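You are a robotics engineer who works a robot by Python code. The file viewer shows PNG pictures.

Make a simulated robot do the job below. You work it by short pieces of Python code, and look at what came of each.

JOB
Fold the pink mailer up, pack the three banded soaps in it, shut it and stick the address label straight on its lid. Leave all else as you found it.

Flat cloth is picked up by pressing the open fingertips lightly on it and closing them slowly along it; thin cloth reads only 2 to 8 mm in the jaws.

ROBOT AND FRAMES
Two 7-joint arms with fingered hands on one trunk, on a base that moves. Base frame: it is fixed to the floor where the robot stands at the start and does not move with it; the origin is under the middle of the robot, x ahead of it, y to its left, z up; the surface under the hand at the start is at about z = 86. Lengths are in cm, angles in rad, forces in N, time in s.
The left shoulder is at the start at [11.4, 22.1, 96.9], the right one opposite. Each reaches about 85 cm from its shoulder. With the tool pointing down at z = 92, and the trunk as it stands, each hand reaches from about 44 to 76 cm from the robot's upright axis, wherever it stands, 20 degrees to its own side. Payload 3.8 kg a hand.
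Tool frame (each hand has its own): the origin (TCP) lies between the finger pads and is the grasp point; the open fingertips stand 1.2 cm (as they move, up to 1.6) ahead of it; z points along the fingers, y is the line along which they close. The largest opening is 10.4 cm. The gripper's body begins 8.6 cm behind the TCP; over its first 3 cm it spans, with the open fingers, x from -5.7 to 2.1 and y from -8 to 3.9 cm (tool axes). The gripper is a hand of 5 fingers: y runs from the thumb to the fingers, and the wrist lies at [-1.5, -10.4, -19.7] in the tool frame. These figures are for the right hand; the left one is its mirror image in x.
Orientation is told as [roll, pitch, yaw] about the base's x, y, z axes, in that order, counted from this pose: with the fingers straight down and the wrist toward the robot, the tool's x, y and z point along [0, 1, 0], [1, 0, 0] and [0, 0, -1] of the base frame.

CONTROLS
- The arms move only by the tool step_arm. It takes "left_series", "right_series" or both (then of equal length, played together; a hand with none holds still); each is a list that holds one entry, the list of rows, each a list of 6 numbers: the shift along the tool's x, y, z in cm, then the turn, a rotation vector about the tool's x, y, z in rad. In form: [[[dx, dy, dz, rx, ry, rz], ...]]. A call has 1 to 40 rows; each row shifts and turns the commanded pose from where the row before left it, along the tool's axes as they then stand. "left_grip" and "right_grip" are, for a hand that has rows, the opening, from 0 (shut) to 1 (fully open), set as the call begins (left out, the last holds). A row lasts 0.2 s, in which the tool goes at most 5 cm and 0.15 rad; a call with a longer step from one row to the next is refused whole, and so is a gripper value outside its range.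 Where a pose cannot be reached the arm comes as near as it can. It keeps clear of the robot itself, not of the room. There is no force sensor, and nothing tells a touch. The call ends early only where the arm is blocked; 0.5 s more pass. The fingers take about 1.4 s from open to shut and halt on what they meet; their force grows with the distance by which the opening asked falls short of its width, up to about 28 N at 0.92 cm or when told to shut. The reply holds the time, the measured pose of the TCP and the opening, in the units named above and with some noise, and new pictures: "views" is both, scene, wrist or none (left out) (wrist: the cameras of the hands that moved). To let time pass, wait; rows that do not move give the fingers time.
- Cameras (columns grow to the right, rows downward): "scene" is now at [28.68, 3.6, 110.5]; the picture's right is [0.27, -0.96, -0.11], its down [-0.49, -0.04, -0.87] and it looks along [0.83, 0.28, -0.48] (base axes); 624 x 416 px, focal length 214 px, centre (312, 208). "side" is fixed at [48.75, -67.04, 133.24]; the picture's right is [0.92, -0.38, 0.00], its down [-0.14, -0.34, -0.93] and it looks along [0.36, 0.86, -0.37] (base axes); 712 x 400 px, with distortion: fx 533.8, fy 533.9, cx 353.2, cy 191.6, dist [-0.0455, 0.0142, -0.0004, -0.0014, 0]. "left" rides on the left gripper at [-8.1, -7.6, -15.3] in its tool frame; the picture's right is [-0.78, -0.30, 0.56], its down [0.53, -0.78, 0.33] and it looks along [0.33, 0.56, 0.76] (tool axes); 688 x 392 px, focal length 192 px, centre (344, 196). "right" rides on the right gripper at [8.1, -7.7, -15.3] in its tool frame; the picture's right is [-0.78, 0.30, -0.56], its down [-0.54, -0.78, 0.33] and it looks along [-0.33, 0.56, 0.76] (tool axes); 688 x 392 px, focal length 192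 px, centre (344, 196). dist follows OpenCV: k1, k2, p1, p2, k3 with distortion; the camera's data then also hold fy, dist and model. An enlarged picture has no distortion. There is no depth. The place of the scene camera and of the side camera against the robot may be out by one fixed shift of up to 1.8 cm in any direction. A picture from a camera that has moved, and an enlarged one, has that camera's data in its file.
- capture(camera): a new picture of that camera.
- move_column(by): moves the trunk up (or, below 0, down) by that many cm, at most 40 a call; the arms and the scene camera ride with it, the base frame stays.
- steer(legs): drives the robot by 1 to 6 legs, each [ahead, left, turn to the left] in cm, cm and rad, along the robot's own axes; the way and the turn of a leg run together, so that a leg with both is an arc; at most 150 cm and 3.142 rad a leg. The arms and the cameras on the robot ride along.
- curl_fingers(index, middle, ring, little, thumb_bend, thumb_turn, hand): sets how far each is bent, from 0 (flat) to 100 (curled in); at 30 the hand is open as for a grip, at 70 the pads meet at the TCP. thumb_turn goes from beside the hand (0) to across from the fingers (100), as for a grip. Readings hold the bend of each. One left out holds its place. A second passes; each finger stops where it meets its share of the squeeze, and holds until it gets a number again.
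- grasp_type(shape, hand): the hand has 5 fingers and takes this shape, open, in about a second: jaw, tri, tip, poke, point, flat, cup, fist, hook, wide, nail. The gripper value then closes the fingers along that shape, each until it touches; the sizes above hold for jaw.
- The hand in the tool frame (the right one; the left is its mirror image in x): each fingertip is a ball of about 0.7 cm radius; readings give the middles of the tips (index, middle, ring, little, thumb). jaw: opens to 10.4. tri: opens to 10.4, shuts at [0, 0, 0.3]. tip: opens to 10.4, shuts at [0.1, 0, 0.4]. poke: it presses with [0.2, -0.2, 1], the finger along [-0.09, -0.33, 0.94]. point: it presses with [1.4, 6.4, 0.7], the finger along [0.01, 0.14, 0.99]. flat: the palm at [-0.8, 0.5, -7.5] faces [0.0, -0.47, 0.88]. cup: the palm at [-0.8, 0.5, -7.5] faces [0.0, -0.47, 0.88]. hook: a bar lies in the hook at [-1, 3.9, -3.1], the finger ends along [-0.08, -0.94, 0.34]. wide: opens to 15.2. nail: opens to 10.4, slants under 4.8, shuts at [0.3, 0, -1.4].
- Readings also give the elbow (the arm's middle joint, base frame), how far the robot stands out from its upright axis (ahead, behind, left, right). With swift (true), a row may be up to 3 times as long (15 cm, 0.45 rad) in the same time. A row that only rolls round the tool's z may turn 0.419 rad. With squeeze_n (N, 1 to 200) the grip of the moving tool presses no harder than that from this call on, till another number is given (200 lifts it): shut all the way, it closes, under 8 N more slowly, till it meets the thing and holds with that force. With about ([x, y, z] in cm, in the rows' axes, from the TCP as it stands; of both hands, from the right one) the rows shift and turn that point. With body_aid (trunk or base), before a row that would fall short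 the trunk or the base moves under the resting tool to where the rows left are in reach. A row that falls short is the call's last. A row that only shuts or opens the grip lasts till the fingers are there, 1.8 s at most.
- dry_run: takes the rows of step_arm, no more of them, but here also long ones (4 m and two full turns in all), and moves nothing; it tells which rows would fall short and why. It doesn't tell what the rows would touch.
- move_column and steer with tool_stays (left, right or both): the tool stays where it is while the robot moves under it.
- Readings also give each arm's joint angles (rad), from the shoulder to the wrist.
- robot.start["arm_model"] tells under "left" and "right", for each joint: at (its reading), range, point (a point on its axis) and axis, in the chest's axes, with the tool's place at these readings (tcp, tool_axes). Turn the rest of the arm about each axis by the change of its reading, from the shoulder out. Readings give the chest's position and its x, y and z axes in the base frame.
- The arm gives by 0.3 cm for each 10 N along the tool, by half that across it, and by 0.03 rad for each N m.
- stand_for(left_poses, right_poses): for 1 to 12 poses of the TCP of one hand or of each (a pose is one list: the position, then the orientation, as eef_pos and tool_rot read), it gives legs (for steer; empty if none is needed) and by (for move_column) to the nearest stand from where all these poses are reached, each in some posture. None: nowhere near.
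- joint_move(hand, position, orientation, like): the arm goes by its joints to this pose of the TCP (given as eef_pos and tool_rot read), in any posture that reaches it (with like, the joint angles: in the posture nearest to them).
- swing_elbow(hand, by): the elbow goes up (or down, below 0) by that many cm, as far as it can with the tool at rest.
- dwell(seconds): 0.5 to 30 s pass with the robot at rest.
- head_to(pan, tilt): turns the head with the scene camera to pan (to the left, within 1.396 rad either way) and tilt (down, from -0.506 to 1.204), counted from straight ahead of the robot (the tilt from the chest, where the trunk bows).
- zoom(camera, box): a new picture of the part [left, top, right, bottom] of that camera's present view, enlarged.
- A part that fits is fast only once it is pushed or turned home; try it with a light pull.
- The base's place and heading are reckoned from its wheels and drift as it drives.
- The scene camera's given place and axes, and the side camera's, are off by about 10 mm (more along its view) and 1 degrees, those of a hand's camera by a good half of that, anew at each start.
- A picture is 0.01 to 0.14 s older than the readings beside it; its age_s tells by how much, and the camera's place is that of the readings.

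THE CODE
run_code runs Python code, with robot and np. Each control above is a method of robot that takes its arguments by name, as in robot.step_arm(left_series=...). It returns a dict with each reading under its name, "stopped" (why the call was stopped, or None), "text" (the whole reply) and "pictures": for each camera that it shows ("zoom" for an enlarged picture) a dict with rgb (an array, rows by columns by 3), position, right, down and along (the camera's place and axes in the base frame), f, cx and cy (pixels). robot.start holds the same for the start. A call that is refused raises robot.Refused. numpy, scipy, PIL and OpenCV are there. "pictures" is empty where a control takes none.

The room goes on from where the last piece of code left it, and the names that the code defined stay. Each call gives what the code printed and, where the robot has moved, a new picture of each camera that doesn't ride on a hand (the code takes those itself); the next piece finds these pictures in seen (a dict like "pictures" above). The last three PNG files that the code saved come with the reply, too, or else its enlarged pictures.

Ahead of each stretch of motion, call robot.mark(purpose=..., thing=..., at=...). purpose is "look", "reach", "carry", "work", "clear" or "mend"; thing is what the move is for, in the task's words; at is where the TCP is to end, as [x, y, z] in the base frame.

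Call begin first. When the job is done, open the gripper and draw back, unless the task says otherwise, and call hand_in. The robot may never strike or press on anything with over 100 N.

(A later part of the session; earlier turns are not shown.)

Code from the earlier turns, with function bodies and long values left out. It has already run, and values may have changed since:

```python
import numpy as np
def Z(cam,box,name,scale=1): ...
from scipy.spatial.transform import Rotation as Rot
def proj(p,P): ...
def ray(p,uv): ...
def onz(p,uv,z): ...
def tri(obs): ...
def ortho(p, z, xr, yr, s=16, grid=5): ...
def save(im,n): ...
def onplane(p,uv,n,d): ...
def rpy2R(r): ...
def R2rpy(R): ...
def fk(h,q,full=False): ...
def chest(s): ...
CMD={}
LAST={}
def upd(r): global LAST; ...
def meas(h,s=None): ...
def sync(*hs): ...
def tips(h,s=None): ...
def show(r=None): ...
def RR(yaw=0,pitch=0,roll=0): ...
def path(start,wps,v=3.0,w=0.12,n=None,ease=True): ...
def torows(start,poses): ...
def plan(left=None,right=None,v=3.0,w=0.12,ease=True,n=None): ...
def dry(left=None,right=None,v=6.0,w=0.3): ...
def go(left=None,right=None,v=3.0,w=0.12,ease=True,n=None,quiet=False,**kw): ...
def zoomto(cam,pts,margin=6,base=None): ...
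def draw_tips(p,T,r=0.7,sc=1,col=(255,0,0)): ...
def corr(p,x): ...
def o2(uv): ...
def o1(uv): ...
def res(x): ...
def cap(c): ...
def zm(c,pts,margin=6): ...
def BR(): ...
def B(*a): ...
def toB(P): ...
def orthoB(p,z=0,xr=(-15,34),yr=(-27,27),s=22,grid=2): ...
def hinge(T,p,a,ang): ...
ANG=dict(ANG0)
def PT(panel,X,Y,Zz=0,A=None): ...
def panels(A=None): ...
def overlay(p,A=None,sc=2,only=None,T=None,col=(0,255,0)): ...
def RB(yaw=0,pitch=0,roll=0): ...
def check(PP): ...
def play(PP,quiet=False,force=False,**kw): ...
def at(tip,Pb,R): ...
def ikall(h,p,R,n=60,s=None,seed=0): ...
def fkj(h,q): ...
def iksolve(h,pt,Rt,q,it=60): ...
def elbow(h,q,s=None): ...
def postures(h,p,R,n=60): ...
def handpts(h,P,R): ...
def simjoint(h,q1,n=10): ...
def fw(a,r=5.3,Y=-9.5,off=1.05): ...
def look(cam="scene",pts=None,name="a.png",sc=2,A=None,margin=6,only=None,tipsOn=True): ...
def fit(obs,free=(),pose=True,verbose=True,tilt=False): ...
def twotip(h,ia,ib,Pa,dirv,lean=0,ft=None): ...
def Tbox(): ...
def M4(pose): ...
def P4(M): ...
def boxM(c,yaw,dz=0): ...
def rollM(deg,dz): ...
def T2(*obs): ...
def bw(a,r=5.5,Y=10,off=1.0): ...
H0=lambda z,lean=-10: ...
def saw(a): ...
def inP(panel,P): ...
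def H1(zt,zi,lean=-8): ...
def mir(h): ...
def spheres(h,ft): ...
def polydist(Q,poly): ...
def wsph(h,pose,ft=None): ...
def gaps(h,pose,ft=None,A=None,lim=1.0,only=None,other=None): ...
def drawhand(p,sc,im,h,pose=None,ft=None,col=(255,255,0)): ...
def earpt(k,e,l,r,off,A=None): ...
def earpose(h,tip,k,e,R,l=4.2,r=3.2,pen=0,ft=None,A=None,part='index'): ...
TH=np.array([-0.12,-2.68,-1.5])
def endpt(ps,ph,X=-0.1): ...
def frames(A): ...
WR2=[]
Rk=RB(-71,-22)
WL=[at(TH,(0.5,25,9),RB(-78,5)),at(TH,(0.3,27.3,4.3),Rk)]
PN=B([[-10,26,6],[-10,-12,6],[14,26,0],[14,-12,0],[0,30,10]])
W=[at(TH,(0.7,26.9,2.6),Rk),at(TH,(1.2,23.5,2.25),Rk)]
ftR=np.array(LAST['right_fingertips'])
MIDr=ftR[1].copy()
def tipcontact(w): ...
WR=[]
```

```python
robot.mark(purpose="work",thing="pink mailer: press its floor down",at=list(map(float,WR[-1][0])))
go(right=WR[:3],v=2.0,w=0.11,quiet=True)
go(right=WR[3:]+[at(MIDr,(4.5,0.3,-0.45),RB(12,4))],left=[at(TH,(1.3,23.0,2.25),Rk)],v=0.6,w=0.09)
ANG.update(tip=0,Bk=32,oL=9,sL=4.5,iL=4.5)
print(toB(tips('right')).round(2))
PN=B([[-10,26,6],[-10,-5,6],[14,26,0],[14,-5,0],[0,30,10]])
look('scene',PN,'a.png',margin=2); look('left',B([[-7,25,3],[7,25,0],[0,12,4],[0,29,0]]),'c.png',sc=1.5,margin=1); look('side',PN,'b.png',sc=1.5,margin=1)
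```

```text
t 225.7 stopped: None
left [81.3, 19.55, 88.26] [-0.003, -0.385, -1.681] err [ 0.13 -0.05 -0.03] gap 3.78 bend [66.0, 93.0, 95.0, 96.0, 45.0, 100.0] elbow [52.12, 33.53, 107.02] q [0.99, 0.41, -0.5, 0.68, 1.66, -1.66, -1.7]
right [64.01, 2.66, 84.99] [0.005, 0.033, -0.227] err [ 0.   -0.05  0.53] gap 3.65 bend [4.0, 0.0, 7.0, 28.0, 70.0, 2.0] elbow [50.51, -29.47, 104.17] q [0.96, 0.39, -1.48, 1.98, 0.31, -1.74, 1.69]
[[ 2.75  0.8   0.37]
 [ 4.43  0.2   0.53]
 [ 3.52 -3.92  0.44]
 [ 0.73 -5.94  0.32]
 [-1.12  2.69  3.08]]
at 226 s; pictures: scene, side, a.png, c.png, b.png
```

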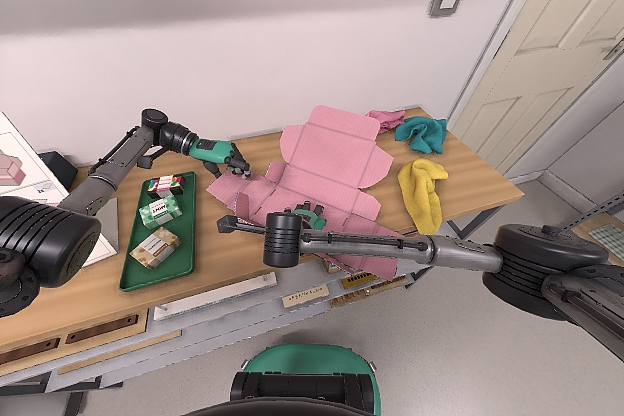

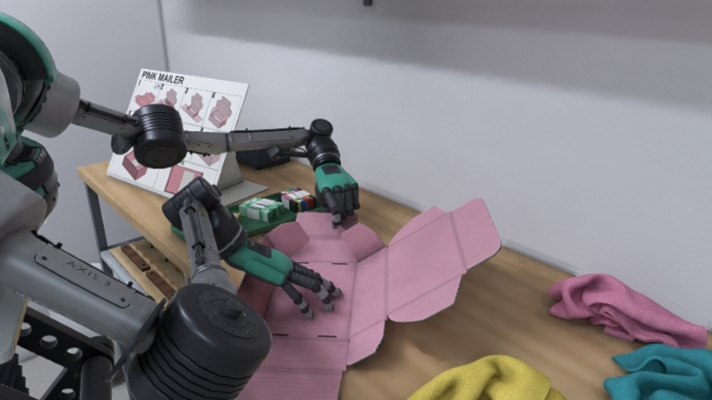

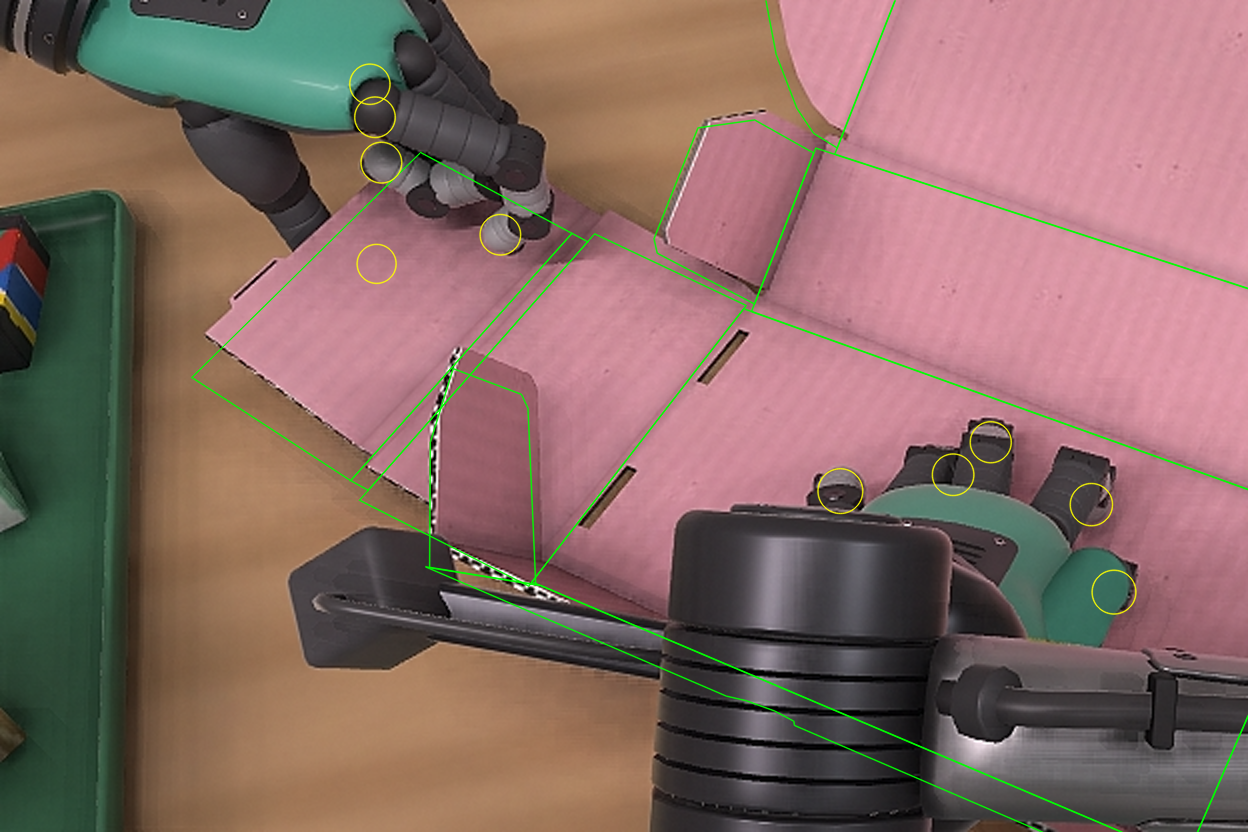

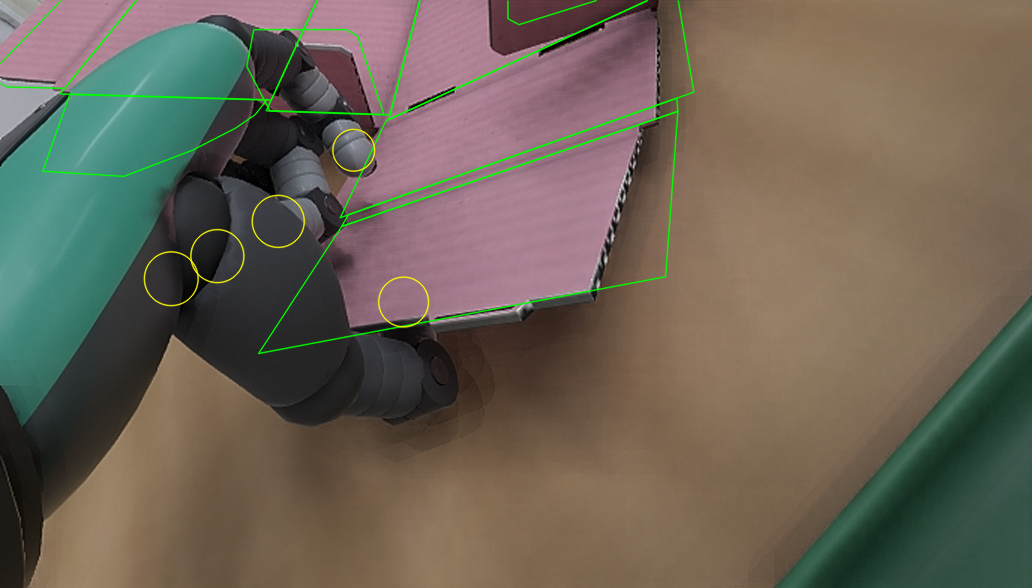

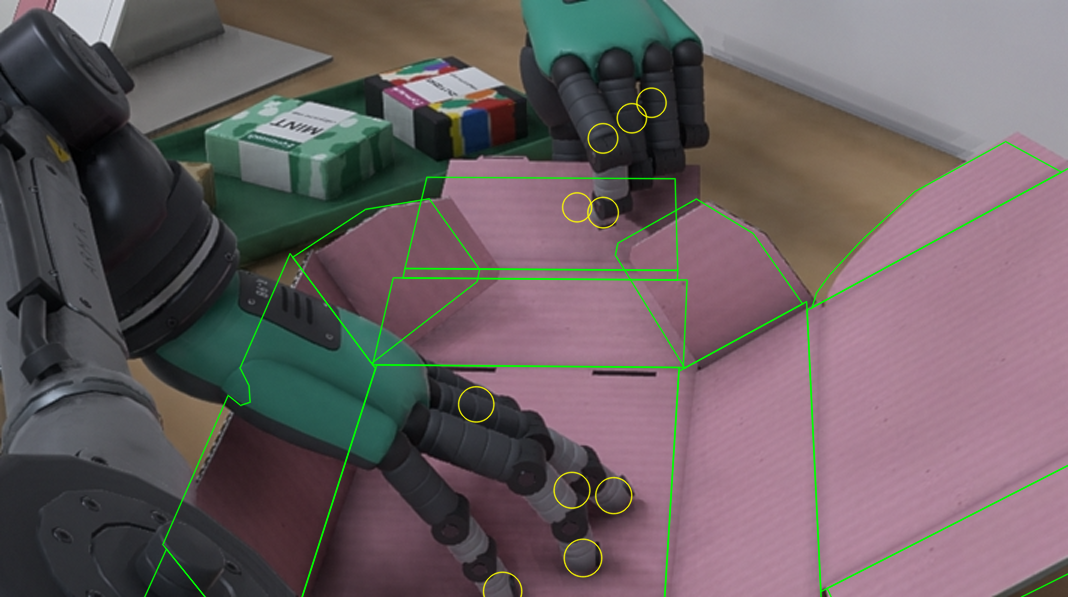

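```python
fit([('a',(723,357),'base',3.5,10.66),('a',(608,497),'base',-3.5,10.66),('a',(206,334),'iL',-6.05,24.78),('c',(593,293),'iL',-6.05,24.78),('b',(451,159),'iL',-6.05,24.78),('a',(367,467),'oL',-6.8,17.8),('a',(611,212),'oL',6.8,17.8),('b',(624,374),'base',3.5,10.66),('a',(457,348),'eFL',-11.3,17.2),('b',(451,199),'eFL',-11.3,17.2),('b',(706,203),'eBL',11.3,17.2),('a',(705,121),'eBL',11.3,17.2),('b',(822,593),'Bk',13.1,-11),('b',(308,251),'F',-13.1,11)],('F','eFL','Bk','eBL','oL','iL'))
print(toB(tips('left')).round(2)[[0,4]], inP('iL',tips('left')[4]))
W=[]
for ps,ph,d,yw,pt in ((18,26,4.9,-74,-15),(30,38,4.8,-78,-8),(43,52,4.6,-82,-2),(55,68,4.4,-85,2),(61,86,4.2,-87,5)):
    A=dict(oL=ps,sL=ph/2,iL=ph/2); P=PT('iL',0.3,18.48+d,-0.93,A); w=at(TH,P,RB(yw,pt)); W.append(w)
    print(P.round(2),gaps('left',w,A=A,other=('right',meas('right'))))
dry(left=W)
```

```text
BOX [71.06  2.35] -0.465 {'F': 58.1, 'eFL': 62.7, 'Bk': 35.7, 'eBL': 79.3, 'oL': 11.7, 'iL': 4.7} res [0.05 0.05 0.12 0.2  0.19 0.02 0.12 0.09 0.1  0.24 0.21 0.05 0.17 0.12]
[[ 1.92 18.03  4.18]
 [ 0.18 22.81  2.17]] [ 0.18 22.92 -0.98]
[ 0.3  22.24  5.08] {'iL:thumb': 0.08, 'other index/thumb': 13.8}
[ 0.3  20.04  7.85] {'iL:thumb': 0.09, 'other index/thumb': 12.4}
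[ 0.3  16.83  9.71] {'iL:thumb': 0.09, 'other index/thumb': 10.3}
[ 0.3  13.44 10.18] {'iL:thumb': 0.07, 'other index/thumb': 7.9}
[ 0.3  11.29  9.39] {'iL:thumb': 0.06, 'other index/thumb': 5.8}
every row is in reach
left fingertips at the last pose, as now bent (base frame): [[74.3, 7.4, 95.2], [76.3, 9.4, 98.8], [77.9, 9.0, 99.6], [78.9, 8.6, 100.2], [76.4, 12.3, 95.8]]
at 226 s; pictures: scene, side
```

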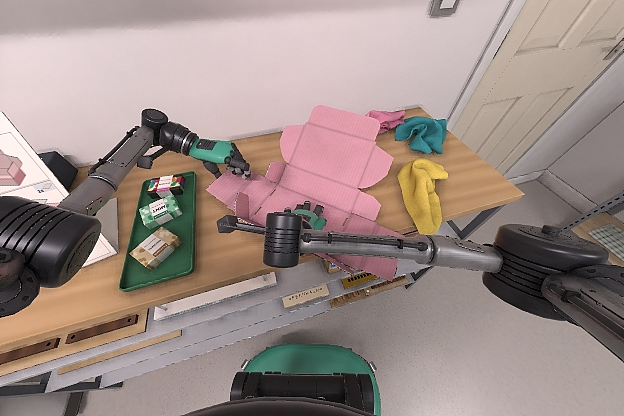

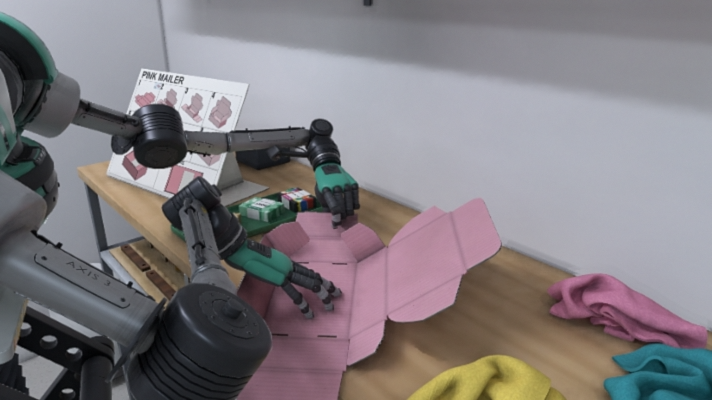

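```python
robot.mark(purpose="work",thing="pink mailer: fold the left side up",at=list(map(float,W[-1][0])))
go(left=W[:4],v=1.4,w=0.08)
ANG.update(oL=55,sL=34,iL=34)
PN=B([[-10,20,6],[-10,3,6],[12,20,0],[12,3,0],[0,15,14]])
look('scene',PN,'a.png',margin=2); look('right',B([[-7,20,3],[7,20,0],[0,8,12],[0,8,0],[-7,12,12]]),'d.png',sc=1.5,margin=1); look('side',PN,'b.png',sc=1.5,margin=1)
```

```text
t 228.4 stopped: None
left [76.62, 11.72, 94.93] [0.0, 0.032, -1.947] err [ 0.13 -0.02 -0.08] gap 3.78 bend [66.0, 93.0, 95.0, 96.0, 46.0, 100.0] elbow [52.5, 33.6, 107.72] q [1.02, 0.44, -0.73, 1.29, 1.47, -1.73, -1.31]
right [64.02, 2.64, 84.97] [0.002, 0.038, -0.228] err [ 0.01 -0.07  0.51] gap 3.65 bend [4.0, 0.0, 7.0, 27.0, 70.0, 0.0] elbow [51.14, -29.38, 104.72] q [0.98, 0.39, -1.5, 1.98, 0.33, -1.74, 1.7]
at 228 s; pictures: scene, side, a.png, d.png, b.png
```

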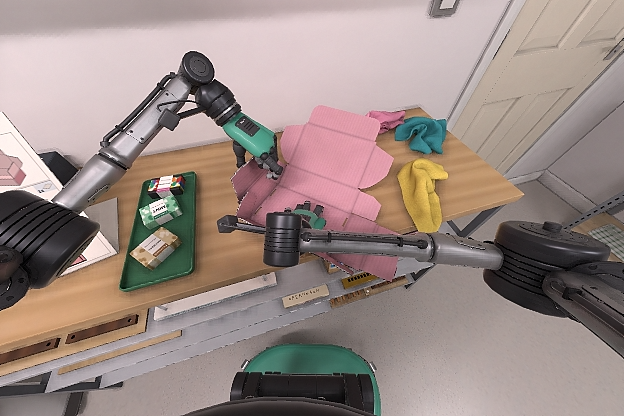

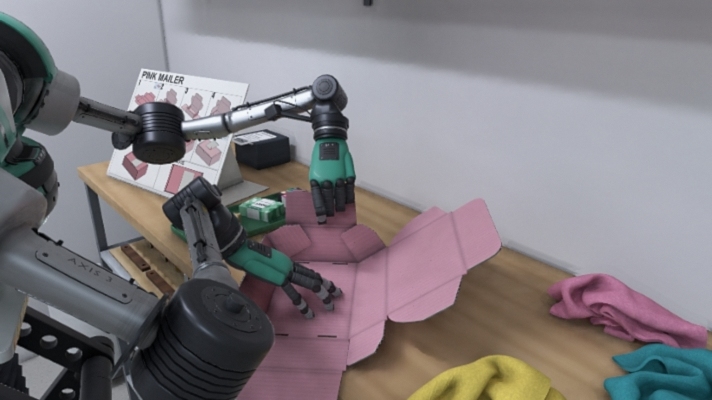

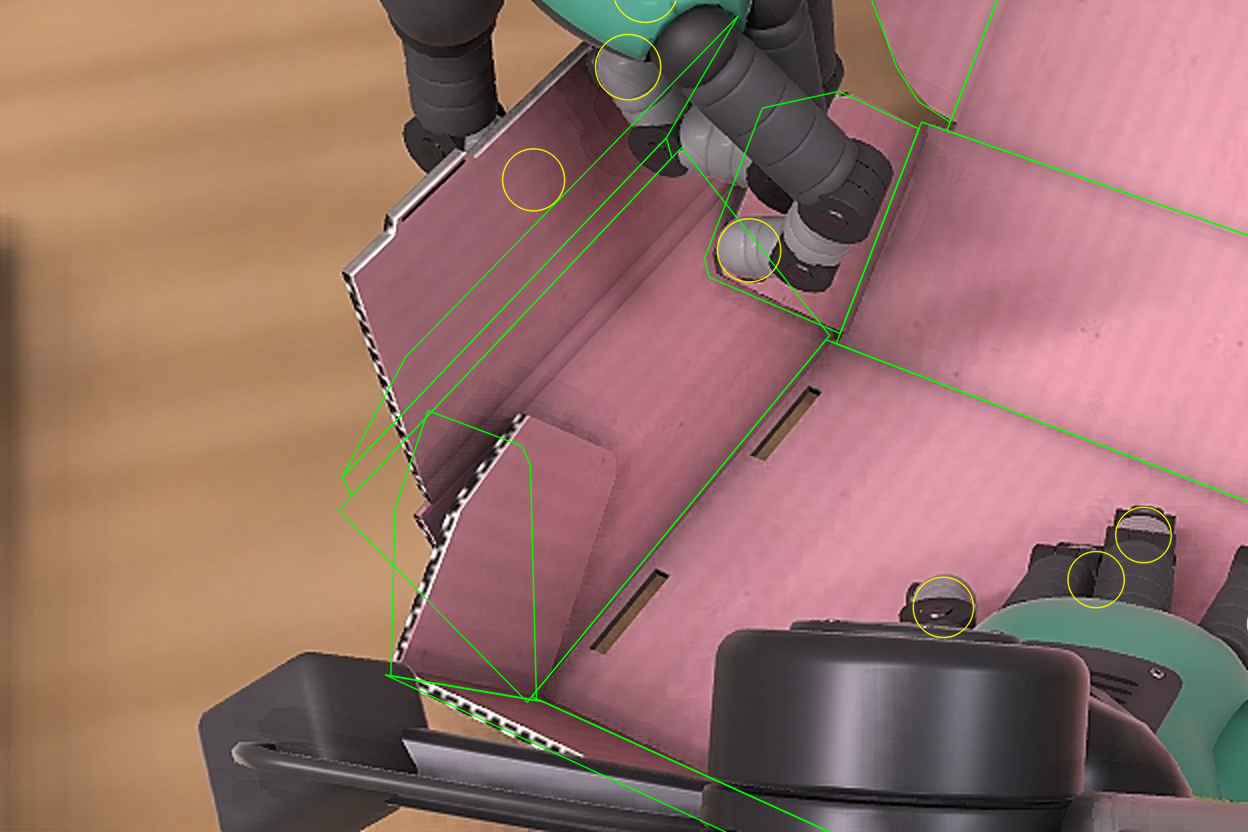

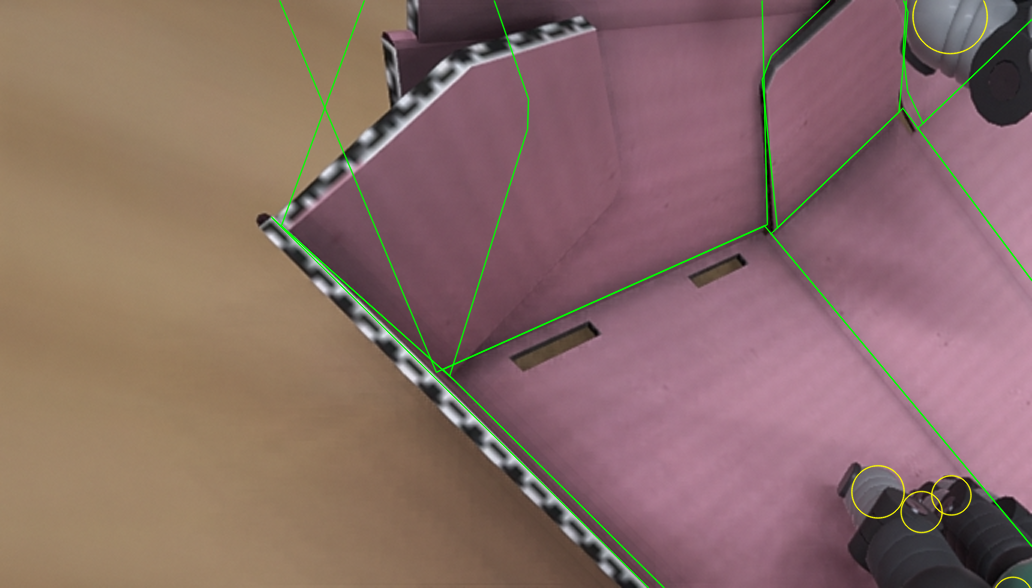

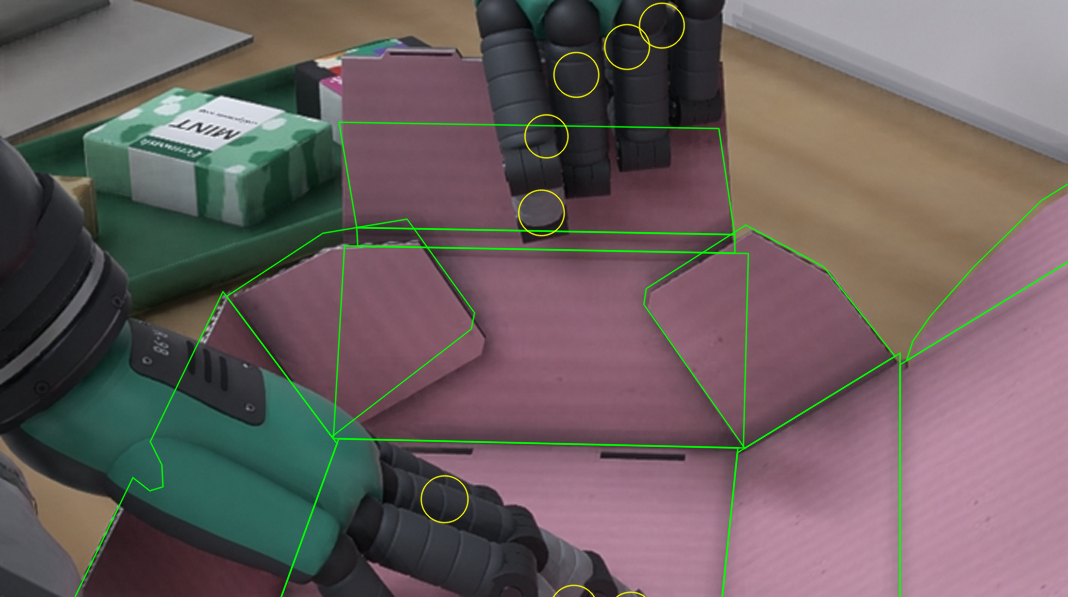

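```python
ANG.update(oL=70,sL=12,iL=12,eFL=82)
fit([('a',(786,423),'base',3.5,10.66),('a',(629,611),'base',-3.5,10.66),('a',(347,273),'iL',-6.05,24.78,-0.12),('b',(343,58),'iL',-6.05,24.78,-0.12),('b',(723,62),'iL',6.05,24.78,-0.12),('a',(417,515),'oL',-6.8,17.8,-0.12),('d',(388,35),'oL',-6.8,17.8,-0.12),('d',(555,346),'base',-3.5,10.66),('b',(643,456),'base',3.5,10.66),('a',(522,416),'eFL',-11.3,17.2,-0.12),('d',(588,22),'eFL',-11.3,17.2,-0.12),('b',(748,229),'eBL',11.3,17.2,-0.12),('b',(906,360),'Bk',13.1,11),('d',(262,220),'F',-13.1,11,-0.12)],('F','eFL','Bk','eBL','oL','iL'))
print(gaps('left',meas('left')), inP('iL',tips('left')[4]),inP('iL',tips('left')[1]))
```

```text
BOX [70.98  2.38] -0.4738 {'F': 57.7, 'eFL': 86.2, 'Bk': 34.2, 'eBL': 84.3, 'oL': 80.8, 'iL': -0.4} res [0.04 0.04 0.07 0.2  0.12 0.09 0.17 0.27 0.06 0.04 0.28 0.08 0.11 0.06]
{'iL:little': 0.55, 'iL:thumb': 0.44, 'iL:ring': 0.12, 'iL:middle': 0.33} [ 0.3  21.43 -1.34] [ 1.62 24.68  0.95]
at 228 s; pictures: none, as the robot has not moved
```

```python
def about(pose,pt,axis,deg):
    "turn a TCP pose about a line given in the box frame"
    Rq=Rot.from_rotvec(BR()@np.array(axis,float)*np.radians(deg)).as_matrix(); c=B(pt)
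    return (c+Rq@(pose[0]-c),Rq@pose[1])
W=[]
for d,x in ((10,4),(21,9)):
    w=about(CMD['left'],(0,11.33,0),(1,0,0),d); w=about(w,toB(w[0]+w[1]@TH),(1,0,0),x); W.append(w)
    print(toB(w[0]+w[1]@TH).round(2),gaps('left',w,A=dict(oL=81+d-x*0.3,iL=x*1.3,eFL=110,eBL=105),lim=1.5,other=('right',meas('right'))))
robot.mark(purpose="work",thing="pink mailer: crease the left side wall",at=list(map(float,W[-1][0])))
go(left=W,v=1.0,w=0.08)
ANG.update(oL=99,sL=12,iL=11,eFL=112,eBL=103)
look('scene',PN,'a.png',margin=2); look('right',B([[-7,20,3],[7,20,0],[0,5,12],[0,8,0],[-7,12,12]]),'d.png',sc=1.5,margin=1); look('side',PN,'b.png',sc=1.5,margin=1)
```

```text
[ 0.27 11.65 10.39] {'iL:little': 0.55, 'iL:thumb': 0.53, 'iL:ring': 0.08, 'iL:middle': 0.22, 'other index/index': 5.8}
[ 0.27  9.66 10.26] {'iL:little': 0.46, 'iL:thumb': 0.61, 'iL:ring': -0.02, 'iL:middle': 0.14, 'other index/index': 3.0}
t 230.5 stopped: None
left [75.39, 9.4, 94.09] [0.054, 0.549, -1.93] err [0.1  0.01 0.08] gap 3.79 bend [66.0, 93.0, 95.0, 96.0, 46.0, 100.0] elbow [53.95, 31.65, 108.57] q [1.1, 0.38, -1.0, 1.52, 1.09, -1.76, -1.03]
right [64.01, 2.73, 85.03] [0.007, 0.035, -0.23] err [0.   0.02 0.57] gap 3.65 bend [3.0, 0.0, 6.0, 23.0, 70.0, 0.0] elbow [51.0, -29.53, 104.79] q [0.98, 0.39, -1.5, 1.98, 0.33, -1.73, 1.7]
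at 232 s; pictures: scene, side, a.png, d.png, b.png
```

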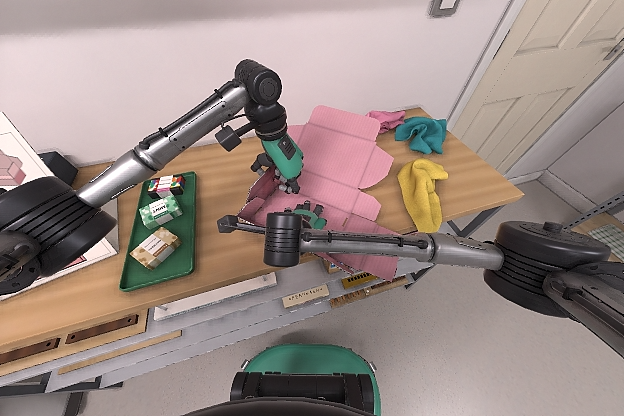

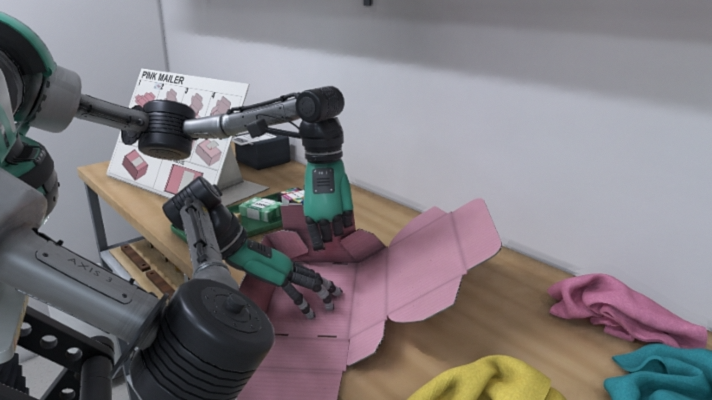

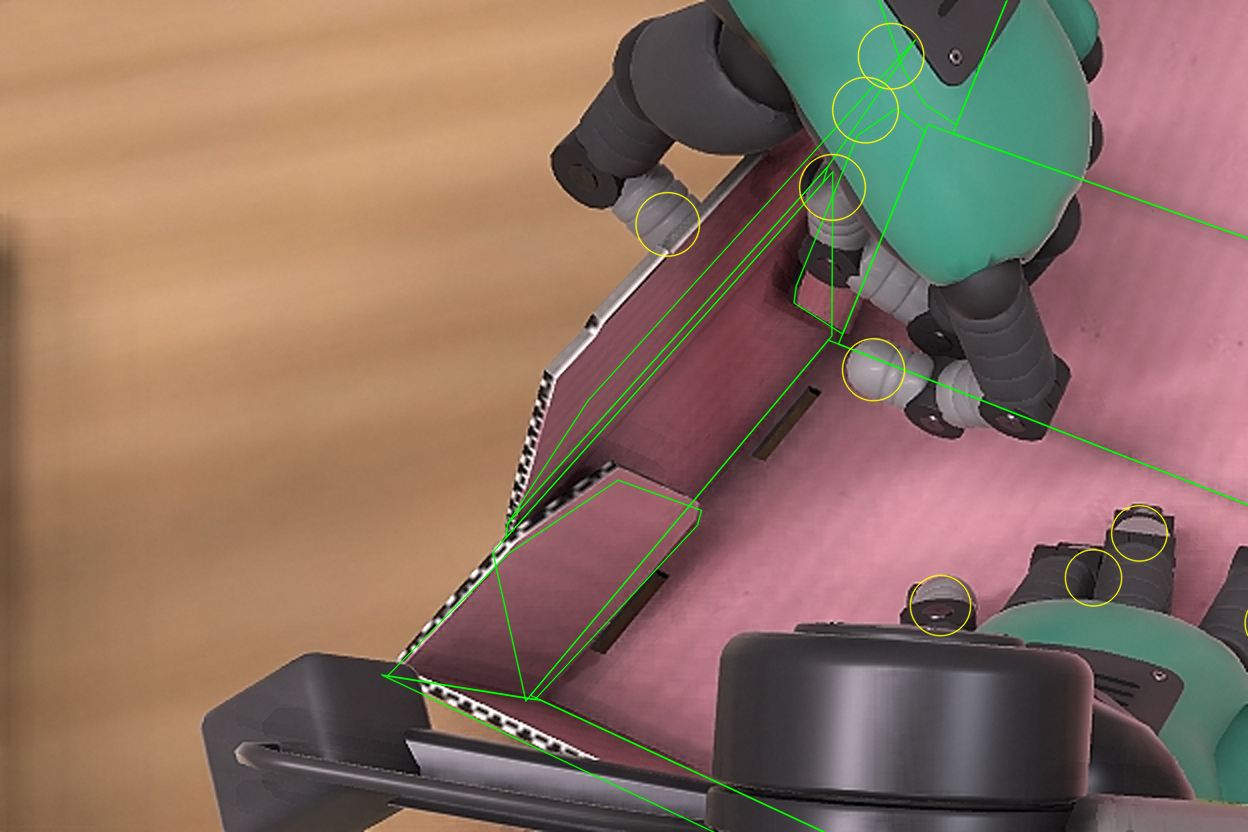

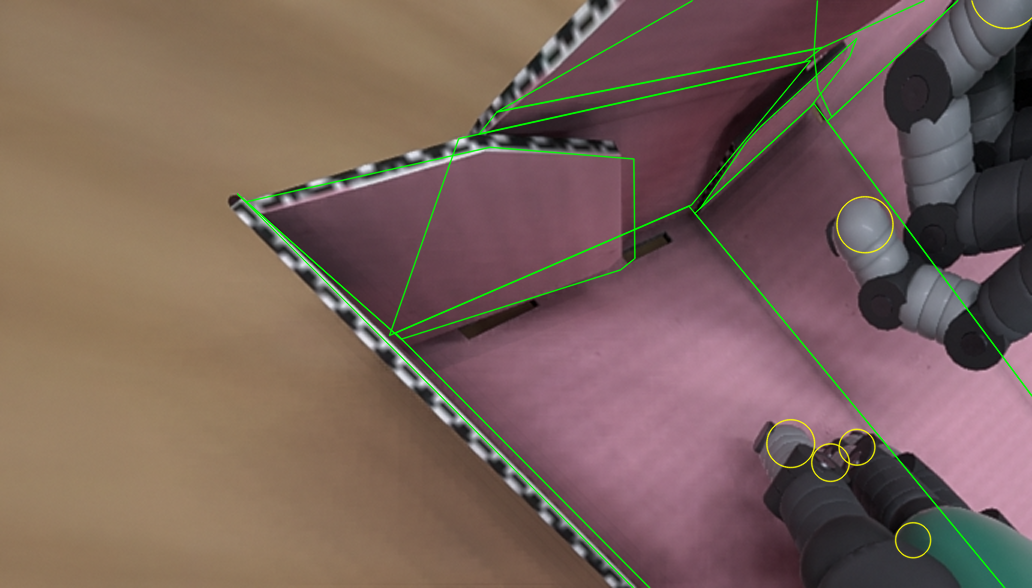

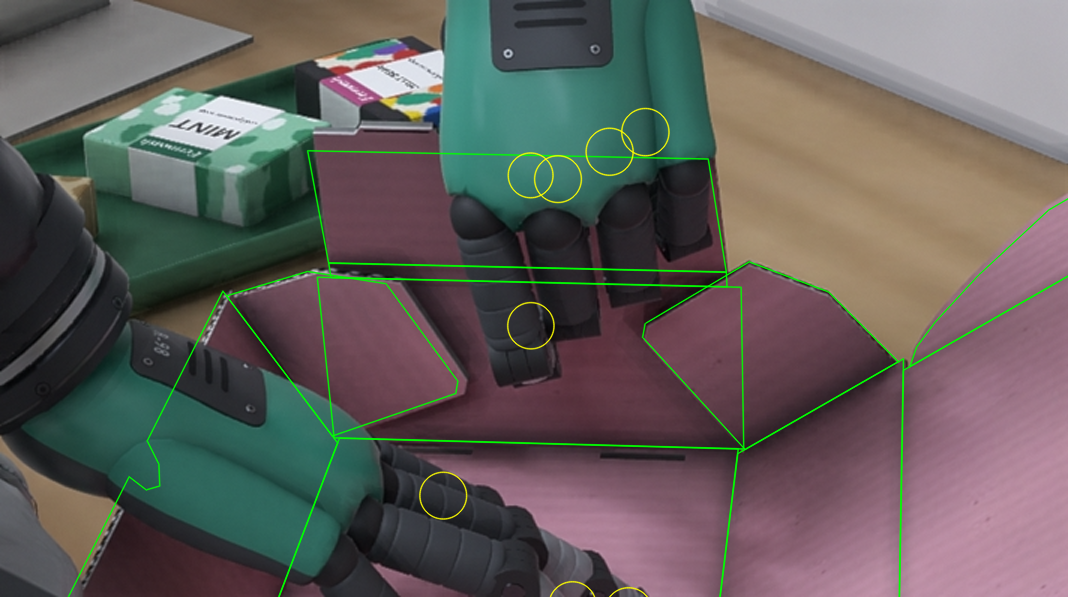

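```python
W=[at(TH,(0.3,12.6,10.8),RB(-85,18)),at(TH,(0.3,14.8,12.0),RB(-84,10)),at(TH,(0.0,15.4,15.5),RB(-80,8)),at(TH,(-3,10,19),RB(-55,8))]
robot.mark(purpose="clear",thing="pink mailer: let the left side go",at=list(map(float,W[-1][0])))
for w in W[2:]: print(gaps('left',w,A=dict(oL=55,sL=3,iL=3),lim=3,other=('right',meas('right'))))
go(left=W,v=2.0,w=0.11,quiet=True)
r=upd(robot.curl_fingers(hand='left',index=16,middle=0,ring=14,little=25,thumb_bend=25,thumb_turn=100))
show(); print(np.array(LAST['left_fingertips']))
ANG.update(oL=52,sL=3,iL=3,eFL=70,eBL=80)
look('scene',PN,'a.png',margin=2); look('right',B([[-7,20,3],[7,20,0],[0,5,12],[0,8,0],[-7,12,12]]),'d.png',sc=1.5,margin=1); look('side',PN,'b.png',sc=1.5,margin=1)
```

```text
{'other index/palm': 12.3}
{'other index/palm': 11.4}
t 235.7 stopped: None
left [73.39, 10.25, 103.6] [0.003, 0.142, -1.436] err [0.07 0.01 0.03] gap 8.72 bend [44.0, 74.0, 76.0, 78.0, 35.0, 99.0] elbow [51.74, 36.46, 108.83] q [1.03, 0.54, -0.67, 1.71, 1.35, -1.7, -0.55]
right [64.0, 2.7, 85.04] [0.003, 0.041, -0.231] err [-0.01 -0.01  0.58] gap 3.54 bend [3.0, 0.0, 7.0, 26.0, 70.0, 0.0] elbow [51.06, -29.37, 104.62] q [0.98, 0.39, -1.5, 1.98, 0.33, -1.74, 1.7]
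[[-0.7   4.5  -0.32]
 [ 1.02  1.47 -1.67]
 [ 2.57  0.78 -2.35]
 [ 3.84  0.42 -3.5 ]
 [-0.09 -5.72  0.18]]
at 236 s; pictures: scene, side, a.png, d.png, b.png
```

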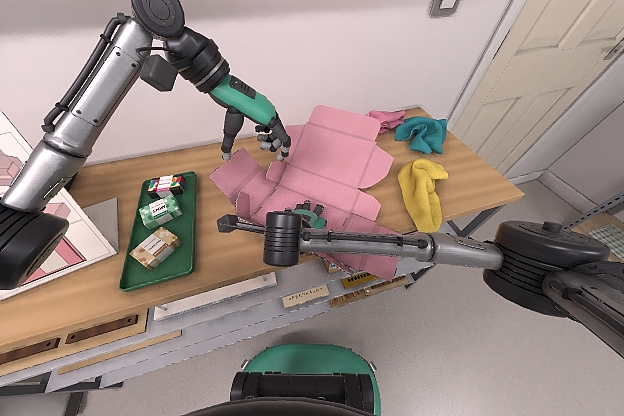

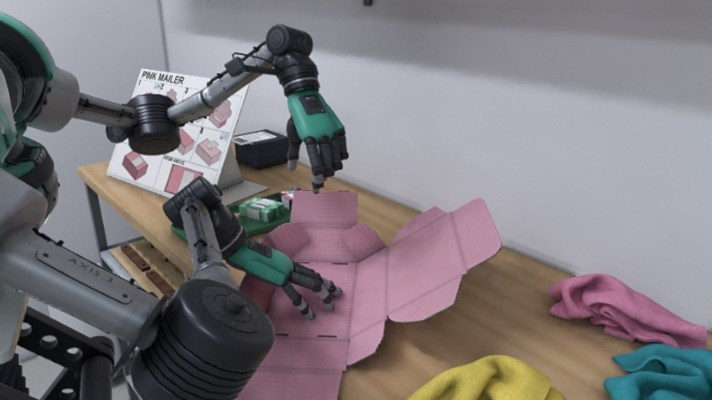

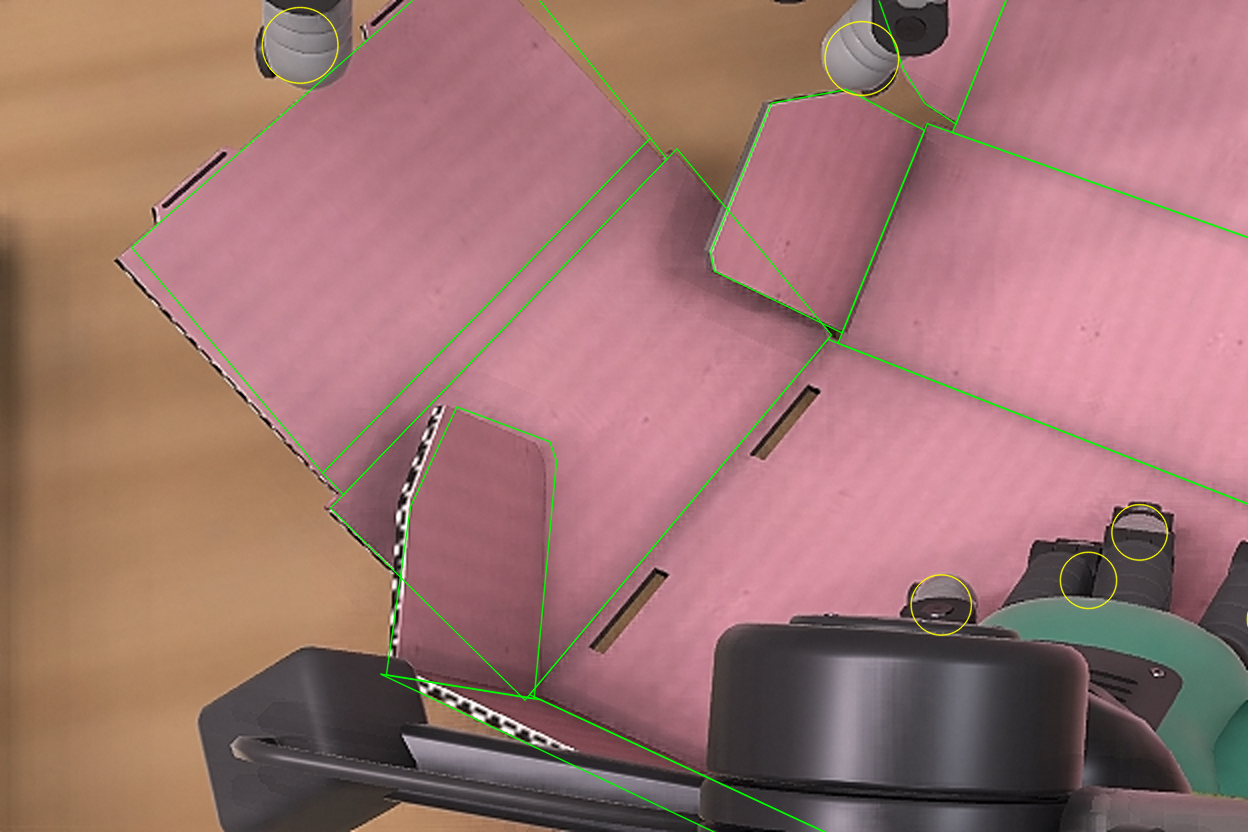

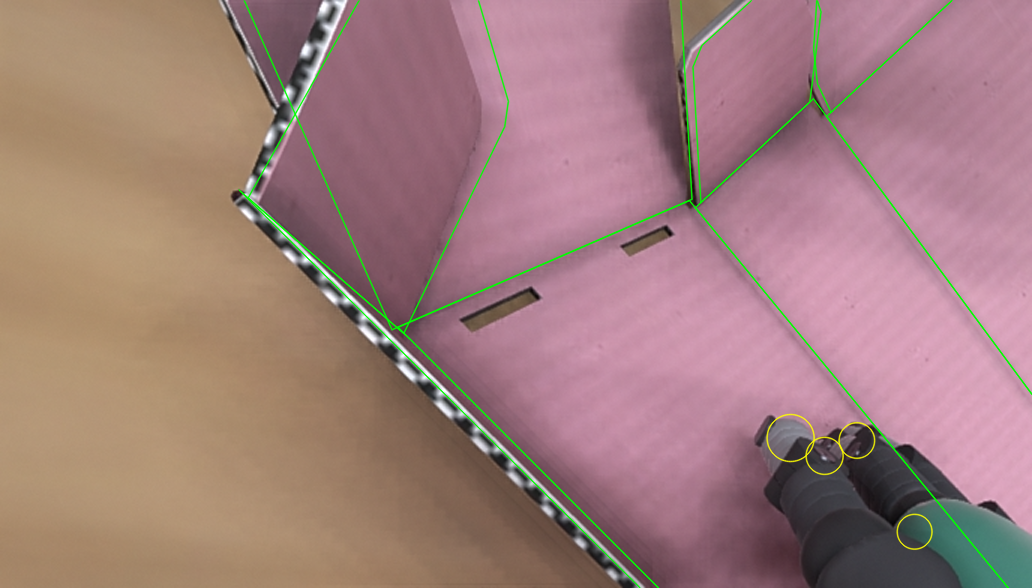

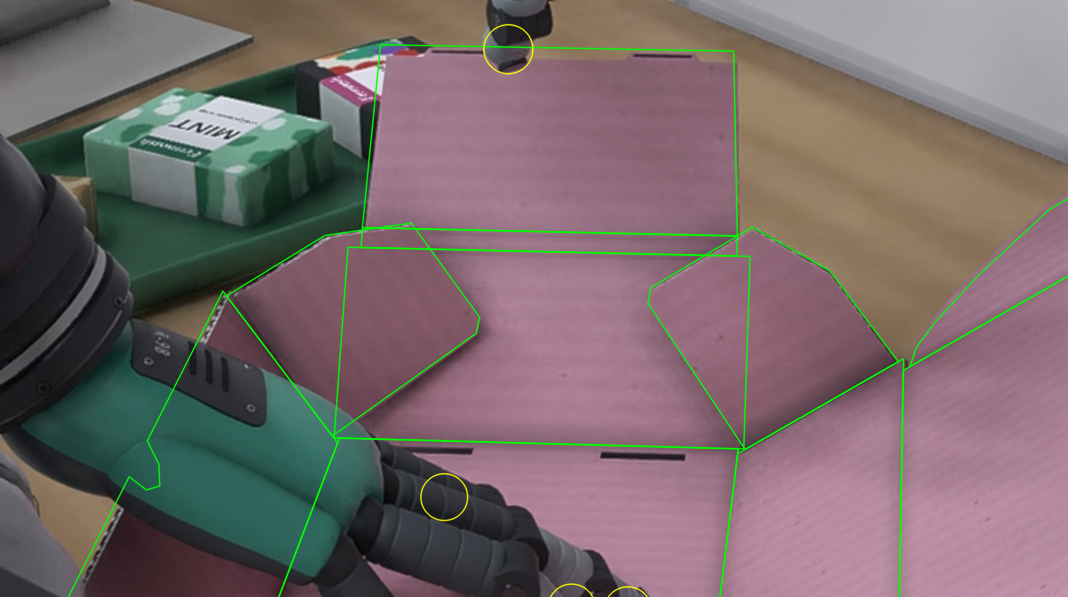

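```python
ANG.update(oL=52,sL=0.5,iL=0.5,eFL=67,eBL=80,F=57.5,Bk=34,eFR=-7,eBR=0)
FTV=np.array([[1.0,-2,-3],[-1.1,7.2,0],[-3,7.0,-0.4],[-4,-2.15,-4.9],[0,-8.7,-1.5]])
MV=FTV[1]
def RF(psi,eps,sig,ft=(0,0.47,0.883),h='right'):
    "orientation with finger direction heading psi, pointing down by eps; sig=0 handshake, + palm up, -90 palm down (box frame)"
    psi,eps,sig=np.radians([psi,eps,sig]); d=np.array([np.cos(eps)*np.cos(psi),np.cos(eps)*np.sin(psi),-np.sin(eps)])
    up=np.array([0,0,1.])-d*d[2]; up/=np.linalg.norm(up); s=1 if h=='right' else -1
    side=np.cross(d,up)*s
    x=(up*np.cos(sig)+side*np.sin(sig))*s
    f=np.array(ft,float); f/=np.linalg.norm(f); xt=np.array([1.,0,0])
    return BR()@np.array([x,d,np.cross(x,d)]).T@np.array([xt,f,np.cross(xt,f)])
def wristd(h,w):
    p=w[0]+w[1]@(np.array([-1.5,-10.4,-19.7])*mir(h)); s=np.array([28.9,-20.9 if h=='right' else 23.3,121.8]); return p.round(1),round(float(np.linalg.norm(p-s)),1)
for n,w in (('FR0',at(MV,(-8.6,-15.3,4),RF(78,15,0))),('FR1',at(MV,(-3.6,-7,4),RF(90,15,0))),('BK0',at(MV,(10.9,-9.3,2.0),RF(97,20,45))),('BK1',at(MV,(7.7,-9.8,4.8),RF(80,20,5))),('V',at(MV,(7.2,-10.2,4.7),RF(62,20,-10)))):
    print(n,wristd('right',w),toB(w[0]+FTV@w[1].T).round(1).tolist())
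    try: postures('right',*w)
    except Exception as e: print('err',e)
```

```text
FR0 (array([ 35.8, -22.6,  96.7]), 26.1) [[-16.5, -20.0, 7.8], [-8.6, -15.3, 4.0], [-8.8, -16.2, 2.3], [-16.3, -23.0, 3.5], [-23.3, -20.6, 7.3]]
[-1.   -0.24  0.11  2.47  1.37 -0.97 -0.09] [  5. -14. 106.]
[-0.99 -0.37  0.15  2.47  1.33 -1.08 -0.12] [  6. -11. 106.]
[-0.98 -0.38  0.15  2.47  1.32 -1.1  -0.13] [  7. -10. 106.]
[-1.    0.79 -0.12  2.47  2.79 -0.06 -1.02] [ 12. -42. 109.]
[-0.93  1.03 -0.23  2.47 -1.78 -0.21 -2.63] [ 17. -46. 111.]
[ 1.27  1.33 -2.52  2.47 -1.42 -0.85 -2.67] [ 36. -49. 116.]
[ 1.29  1.32 -2.55  2.47 -1.41 -0.86 -2.66] [ 36. -49. 116.]
[ 1.3   1.32 -2.56  2.47 -1.41 -0.86 -2.66] [ 36. -49. 117.]
[-1.02  0.63 -0.07  2.47 -1.3   0.18  3.  ] [  9. -38. 108.]
[-0.89  1.12 -0.28  2.47  1.45  0.29  0.45] [ 19. -47. 112.]
[2.53 1.82 2.56 2.47 1.58 0.49 0.43] [ 25. -49. 113.]
[ 0.6   1.42 -1.84  2.47  1.67  0.71  0.45] [ 32. -50. 115.]
[ 1.28  1.33 -2.54  2.47  1.73  0.86  0.48] [ 36. -49. 116.]
FR1 (array([ 47.6, -21.5,  96.7]), 31.3) [[-10.3, -13.2, 7.8], [-3.6, -7.0, 4.0], [-3.6, -7.9, 2.3], [-9.6, -16.2, 3.5], [-16.9, -15.2, 7.3]]
[-0.53 -0.04  0.03  2.28  1.18 -1.05  0.24] [ 15. -20.  96.]
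[-0.5  -0.37  0.15  2.28  1.06 -1.32  0.1 ] [ 16. -11.  97.]
[-0.5  -0.4   0.16  2.28  1.04 -1.34  0.09] [ 17. -10.  97.]
[ 2.94  2.11  2.57  2.28  1.1  -0.07  1.01] [ 27. -45. 105.]
[ 2.97  2.09  2.53  2.28  0.86 -0.05  1.26] [ 27. -46. 106.]
[-0.09  1.1  -0.7   2.28 -0.38 -0.04  2.54] [ 28. -46. 107.]
[-0.06  1.12 -0.74  2.28 -0.82 -0.05  2.99] [ 29. -47. 107.]
[ 1.11  1.23 -1.99  2.28 -1.36 -0.43 -2.5 ] [ 39. -48. 115.]
[ 1.58  1.07 -2.5   2.28 -1.32 -0.64 -2.4 ] [ 44. -46. 118.]
[-0.51 -0.29  0.12  2.28 -2.05  1.26 -3.  ] [ 16. -13.  97.]
[ 2.94  2.11  2.57  2.28 -2.04  0.07 -2.13] [ 27. -45. 105.]
[-0.13  1.08 -0.66  2.28 -2.86  0.03 -1.28] [ 28. -46. 106.]
[ 0.18  1.2  -1.01  2.28  1.83  0.15  0.41] [ 32. -47. 109.]
[ 1.38  1.17 -2.28  2.28  1.8   0.53  0.69] [ 41. -47. 116.]
[ 1.57  1.08 -2.49  2.28  1.82  0.64  0.74] [ 44. -46. 118.]
BK0 (array([ 64.2, -30.5, 101.1]), 42.0) [[8.2, -14.1, 10.2], [10.9, -9.3, 2.0], [9.7, -10.3, 0.9], [5.6, -17.5, 7.0], [2.9, -15.1, 14.6]]
[ 0.09  0.28  0.09  1.85  1.27 -1.32  1.23] [ 32. -29.  94.]
[ 0.28 -0.33  0.53  1.85  0.75 -1.81  0.93] [ 37. -13.  95.]
[ 0.09  0.6  -0.13  1.85  1.5  -1.03  1.29] [ 32. -37.  98.]
[ 1.11  1.22 -1.57  1.85  2.61 -0.36  0.76] [ 40. -47. 115.]
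[ 1.32  1.21 -1.81  1.85  2.83 -0.33  0.59] [ 41. -47. 117.]
[ 1.76  1.11 -2.35  1.85 -2.76 -0.34  0.03] [ 44. -46. 122.]
[-1.15  2.19  0.47  1.85 -2.26 -0.45 -0.35] [ 47. -44. 126.]
[ 1.92 -0.38  2.56  1.85 -0.98 -1.63 -0.41] [ 56. -12. 127.]
[ 0.1   0.16  0.16  1.85 -1.96  1.42 -1.95] [ 33. -26.  93.]
[ 0.09  0.27  0.1   1.85 -1.88  1.33 -1.91] [ 32. -29.  94.]
[ 0.27 -0.33  0.52  1.85 -2.38  1.81 -2.21] [ 37. -13.  95.]
[ 1.57  1.17 -2.11  1.85  0.04  0.32 -2.84] [ 42. -47. 119.]
[ 1.88  1.04 -2.51  1.85  0.62  0.38  2.98] [ 45. -45. 123.]
[ 1.91 -0.4   2.54  1.85  2.18  1.65  2.74] [ 56. -11. 127.]
BK1 (array([ 53.8, -25.2, 100.1]), 33.3) [[0.3, -14.2, 9.7], [7.7, -9.8, 4.8], [7.4, -10.8, 3.2], [0.0, -17.6, 5.6], [-6.6, -14.9, 9.9]]
[-0.24 -0.17  0.2   2.21  0.94 -1.2   0.53] [ 23. -17.  93.]
[-0.2  -0.33  0.27  2.21  0.87 -1.32  0.43] [ 24. -12.  94.]
[-0.29  0.3   0.02  2.21  1.07 -0.84  0.79] [ 22. -30.  95.]
[ 0.42  1.28 -1.02  2.21 -0.4  -0.17  2.99] [ 34. -48. 112.]
[ 0.64  1.31 -1.26  2.21 -0.65 -0.2  -3.  ] [ 35. -49. 114.]
[ 1.5   1.27 -2.19  2.21 -1.01 -0.36 -2.49] [ 39. -48. 119.]
[-1.15  2.13  0.38  2.21 -1.1  -0.62 -2.18] [ 45. -45. 125.]
[-0.18 -0.38  0.3   2.21 -2.29  1.36 -2.74] [ 25. -11.  95.]
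[-0.18 -0.4   0.31  2.21 -2.3   1.38 -2.76] [ 25. -10.  95.]
[ 0.09  1.18 -0.65  2.21 -2.82  0.16 -0.96] [ 31. -47. 109.]
[ 0.1   1.19 -0.67  2.21 -2.86  0.16 -0.92] [ 31. -47. 109.]
[ 0.81  1.32 -1.44  2.21  2.38  0.23  0.28] [ 36. -49. 115.]
[ 1.64  1.24 -2.33  2.21  2.1   0.4   0.72] [ 40. -48. 120.]
[-1.15  2.13  0.38  2.21  2.04  0.62  0.97] [ 45. -45. 125.]
V (array([ 49. , -19. ,  98.5]), 30.8) [[-1.9, -12.4, 7.9], [7.2, -10.2, 4.7], [7.0, -11.3, 3.1], [-2.0, -16.1, 4.0], [-8.6, -11.6, 6.6]]
[-0.45  0.16 -0.13  2.3   0.53 -0.56  0.87] [ 17. -25.  95.]
[-0.47 -0.4   0.06  2.3   0.72 -0.87  0.24] [ 17. -10.  97.]
[-0.11  0.94 -0.61  2.3  -0.44 -0.52  2.46] [ 28. -44. 103.]
[ 0.37  1.15 -1.14  2.3  -0.64 -0.67  2.9 ] [ 34. -47. 108.]
[ 0.58  1.18 -1.35  2.3  -0.67 -0.71  3.  ] [ 36. -47. 110.]
[-0.43  0.31 -0.18  2.3  -2.75  0.5  -2.02] [ 18. -30.  96.]
[-0.42  0.36 -0.2   2.3  -2.8   0.48 -1.93] [ 18. -31.  96.]
[-0.42  0.37 -0.2   2.3  -2.81  0.48 -1.92] [ 18. -31.  96.]
[-0.41  0.4  -0.22  2.3  -2.84  0.47 -1.86] [ 19. -32.  96.]
[-0.47 -0.4   0.06  2.3  -2.43  0.87 -2.9 ] [ 17. -10.  97.]
[-0.47 -0.4   0.06  2.3  -2.43  0.87 -2.9 ] [ 17. -10.  97.]
[-0.18  0.88 -0.53  2.3   2.77  0.49 -0.82] [ 26. -43. 102.]
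[ 0.47  1.17 -1.24  2.3   2.48  0.69 -0.19] [ 35. -47. 109.]
[ 1.63  0.99 -2.47  2.3   2.43  1.01  0.32] [ 46. -44. 119.]
at 236 s; pictures: none, as the robot has not moved
```

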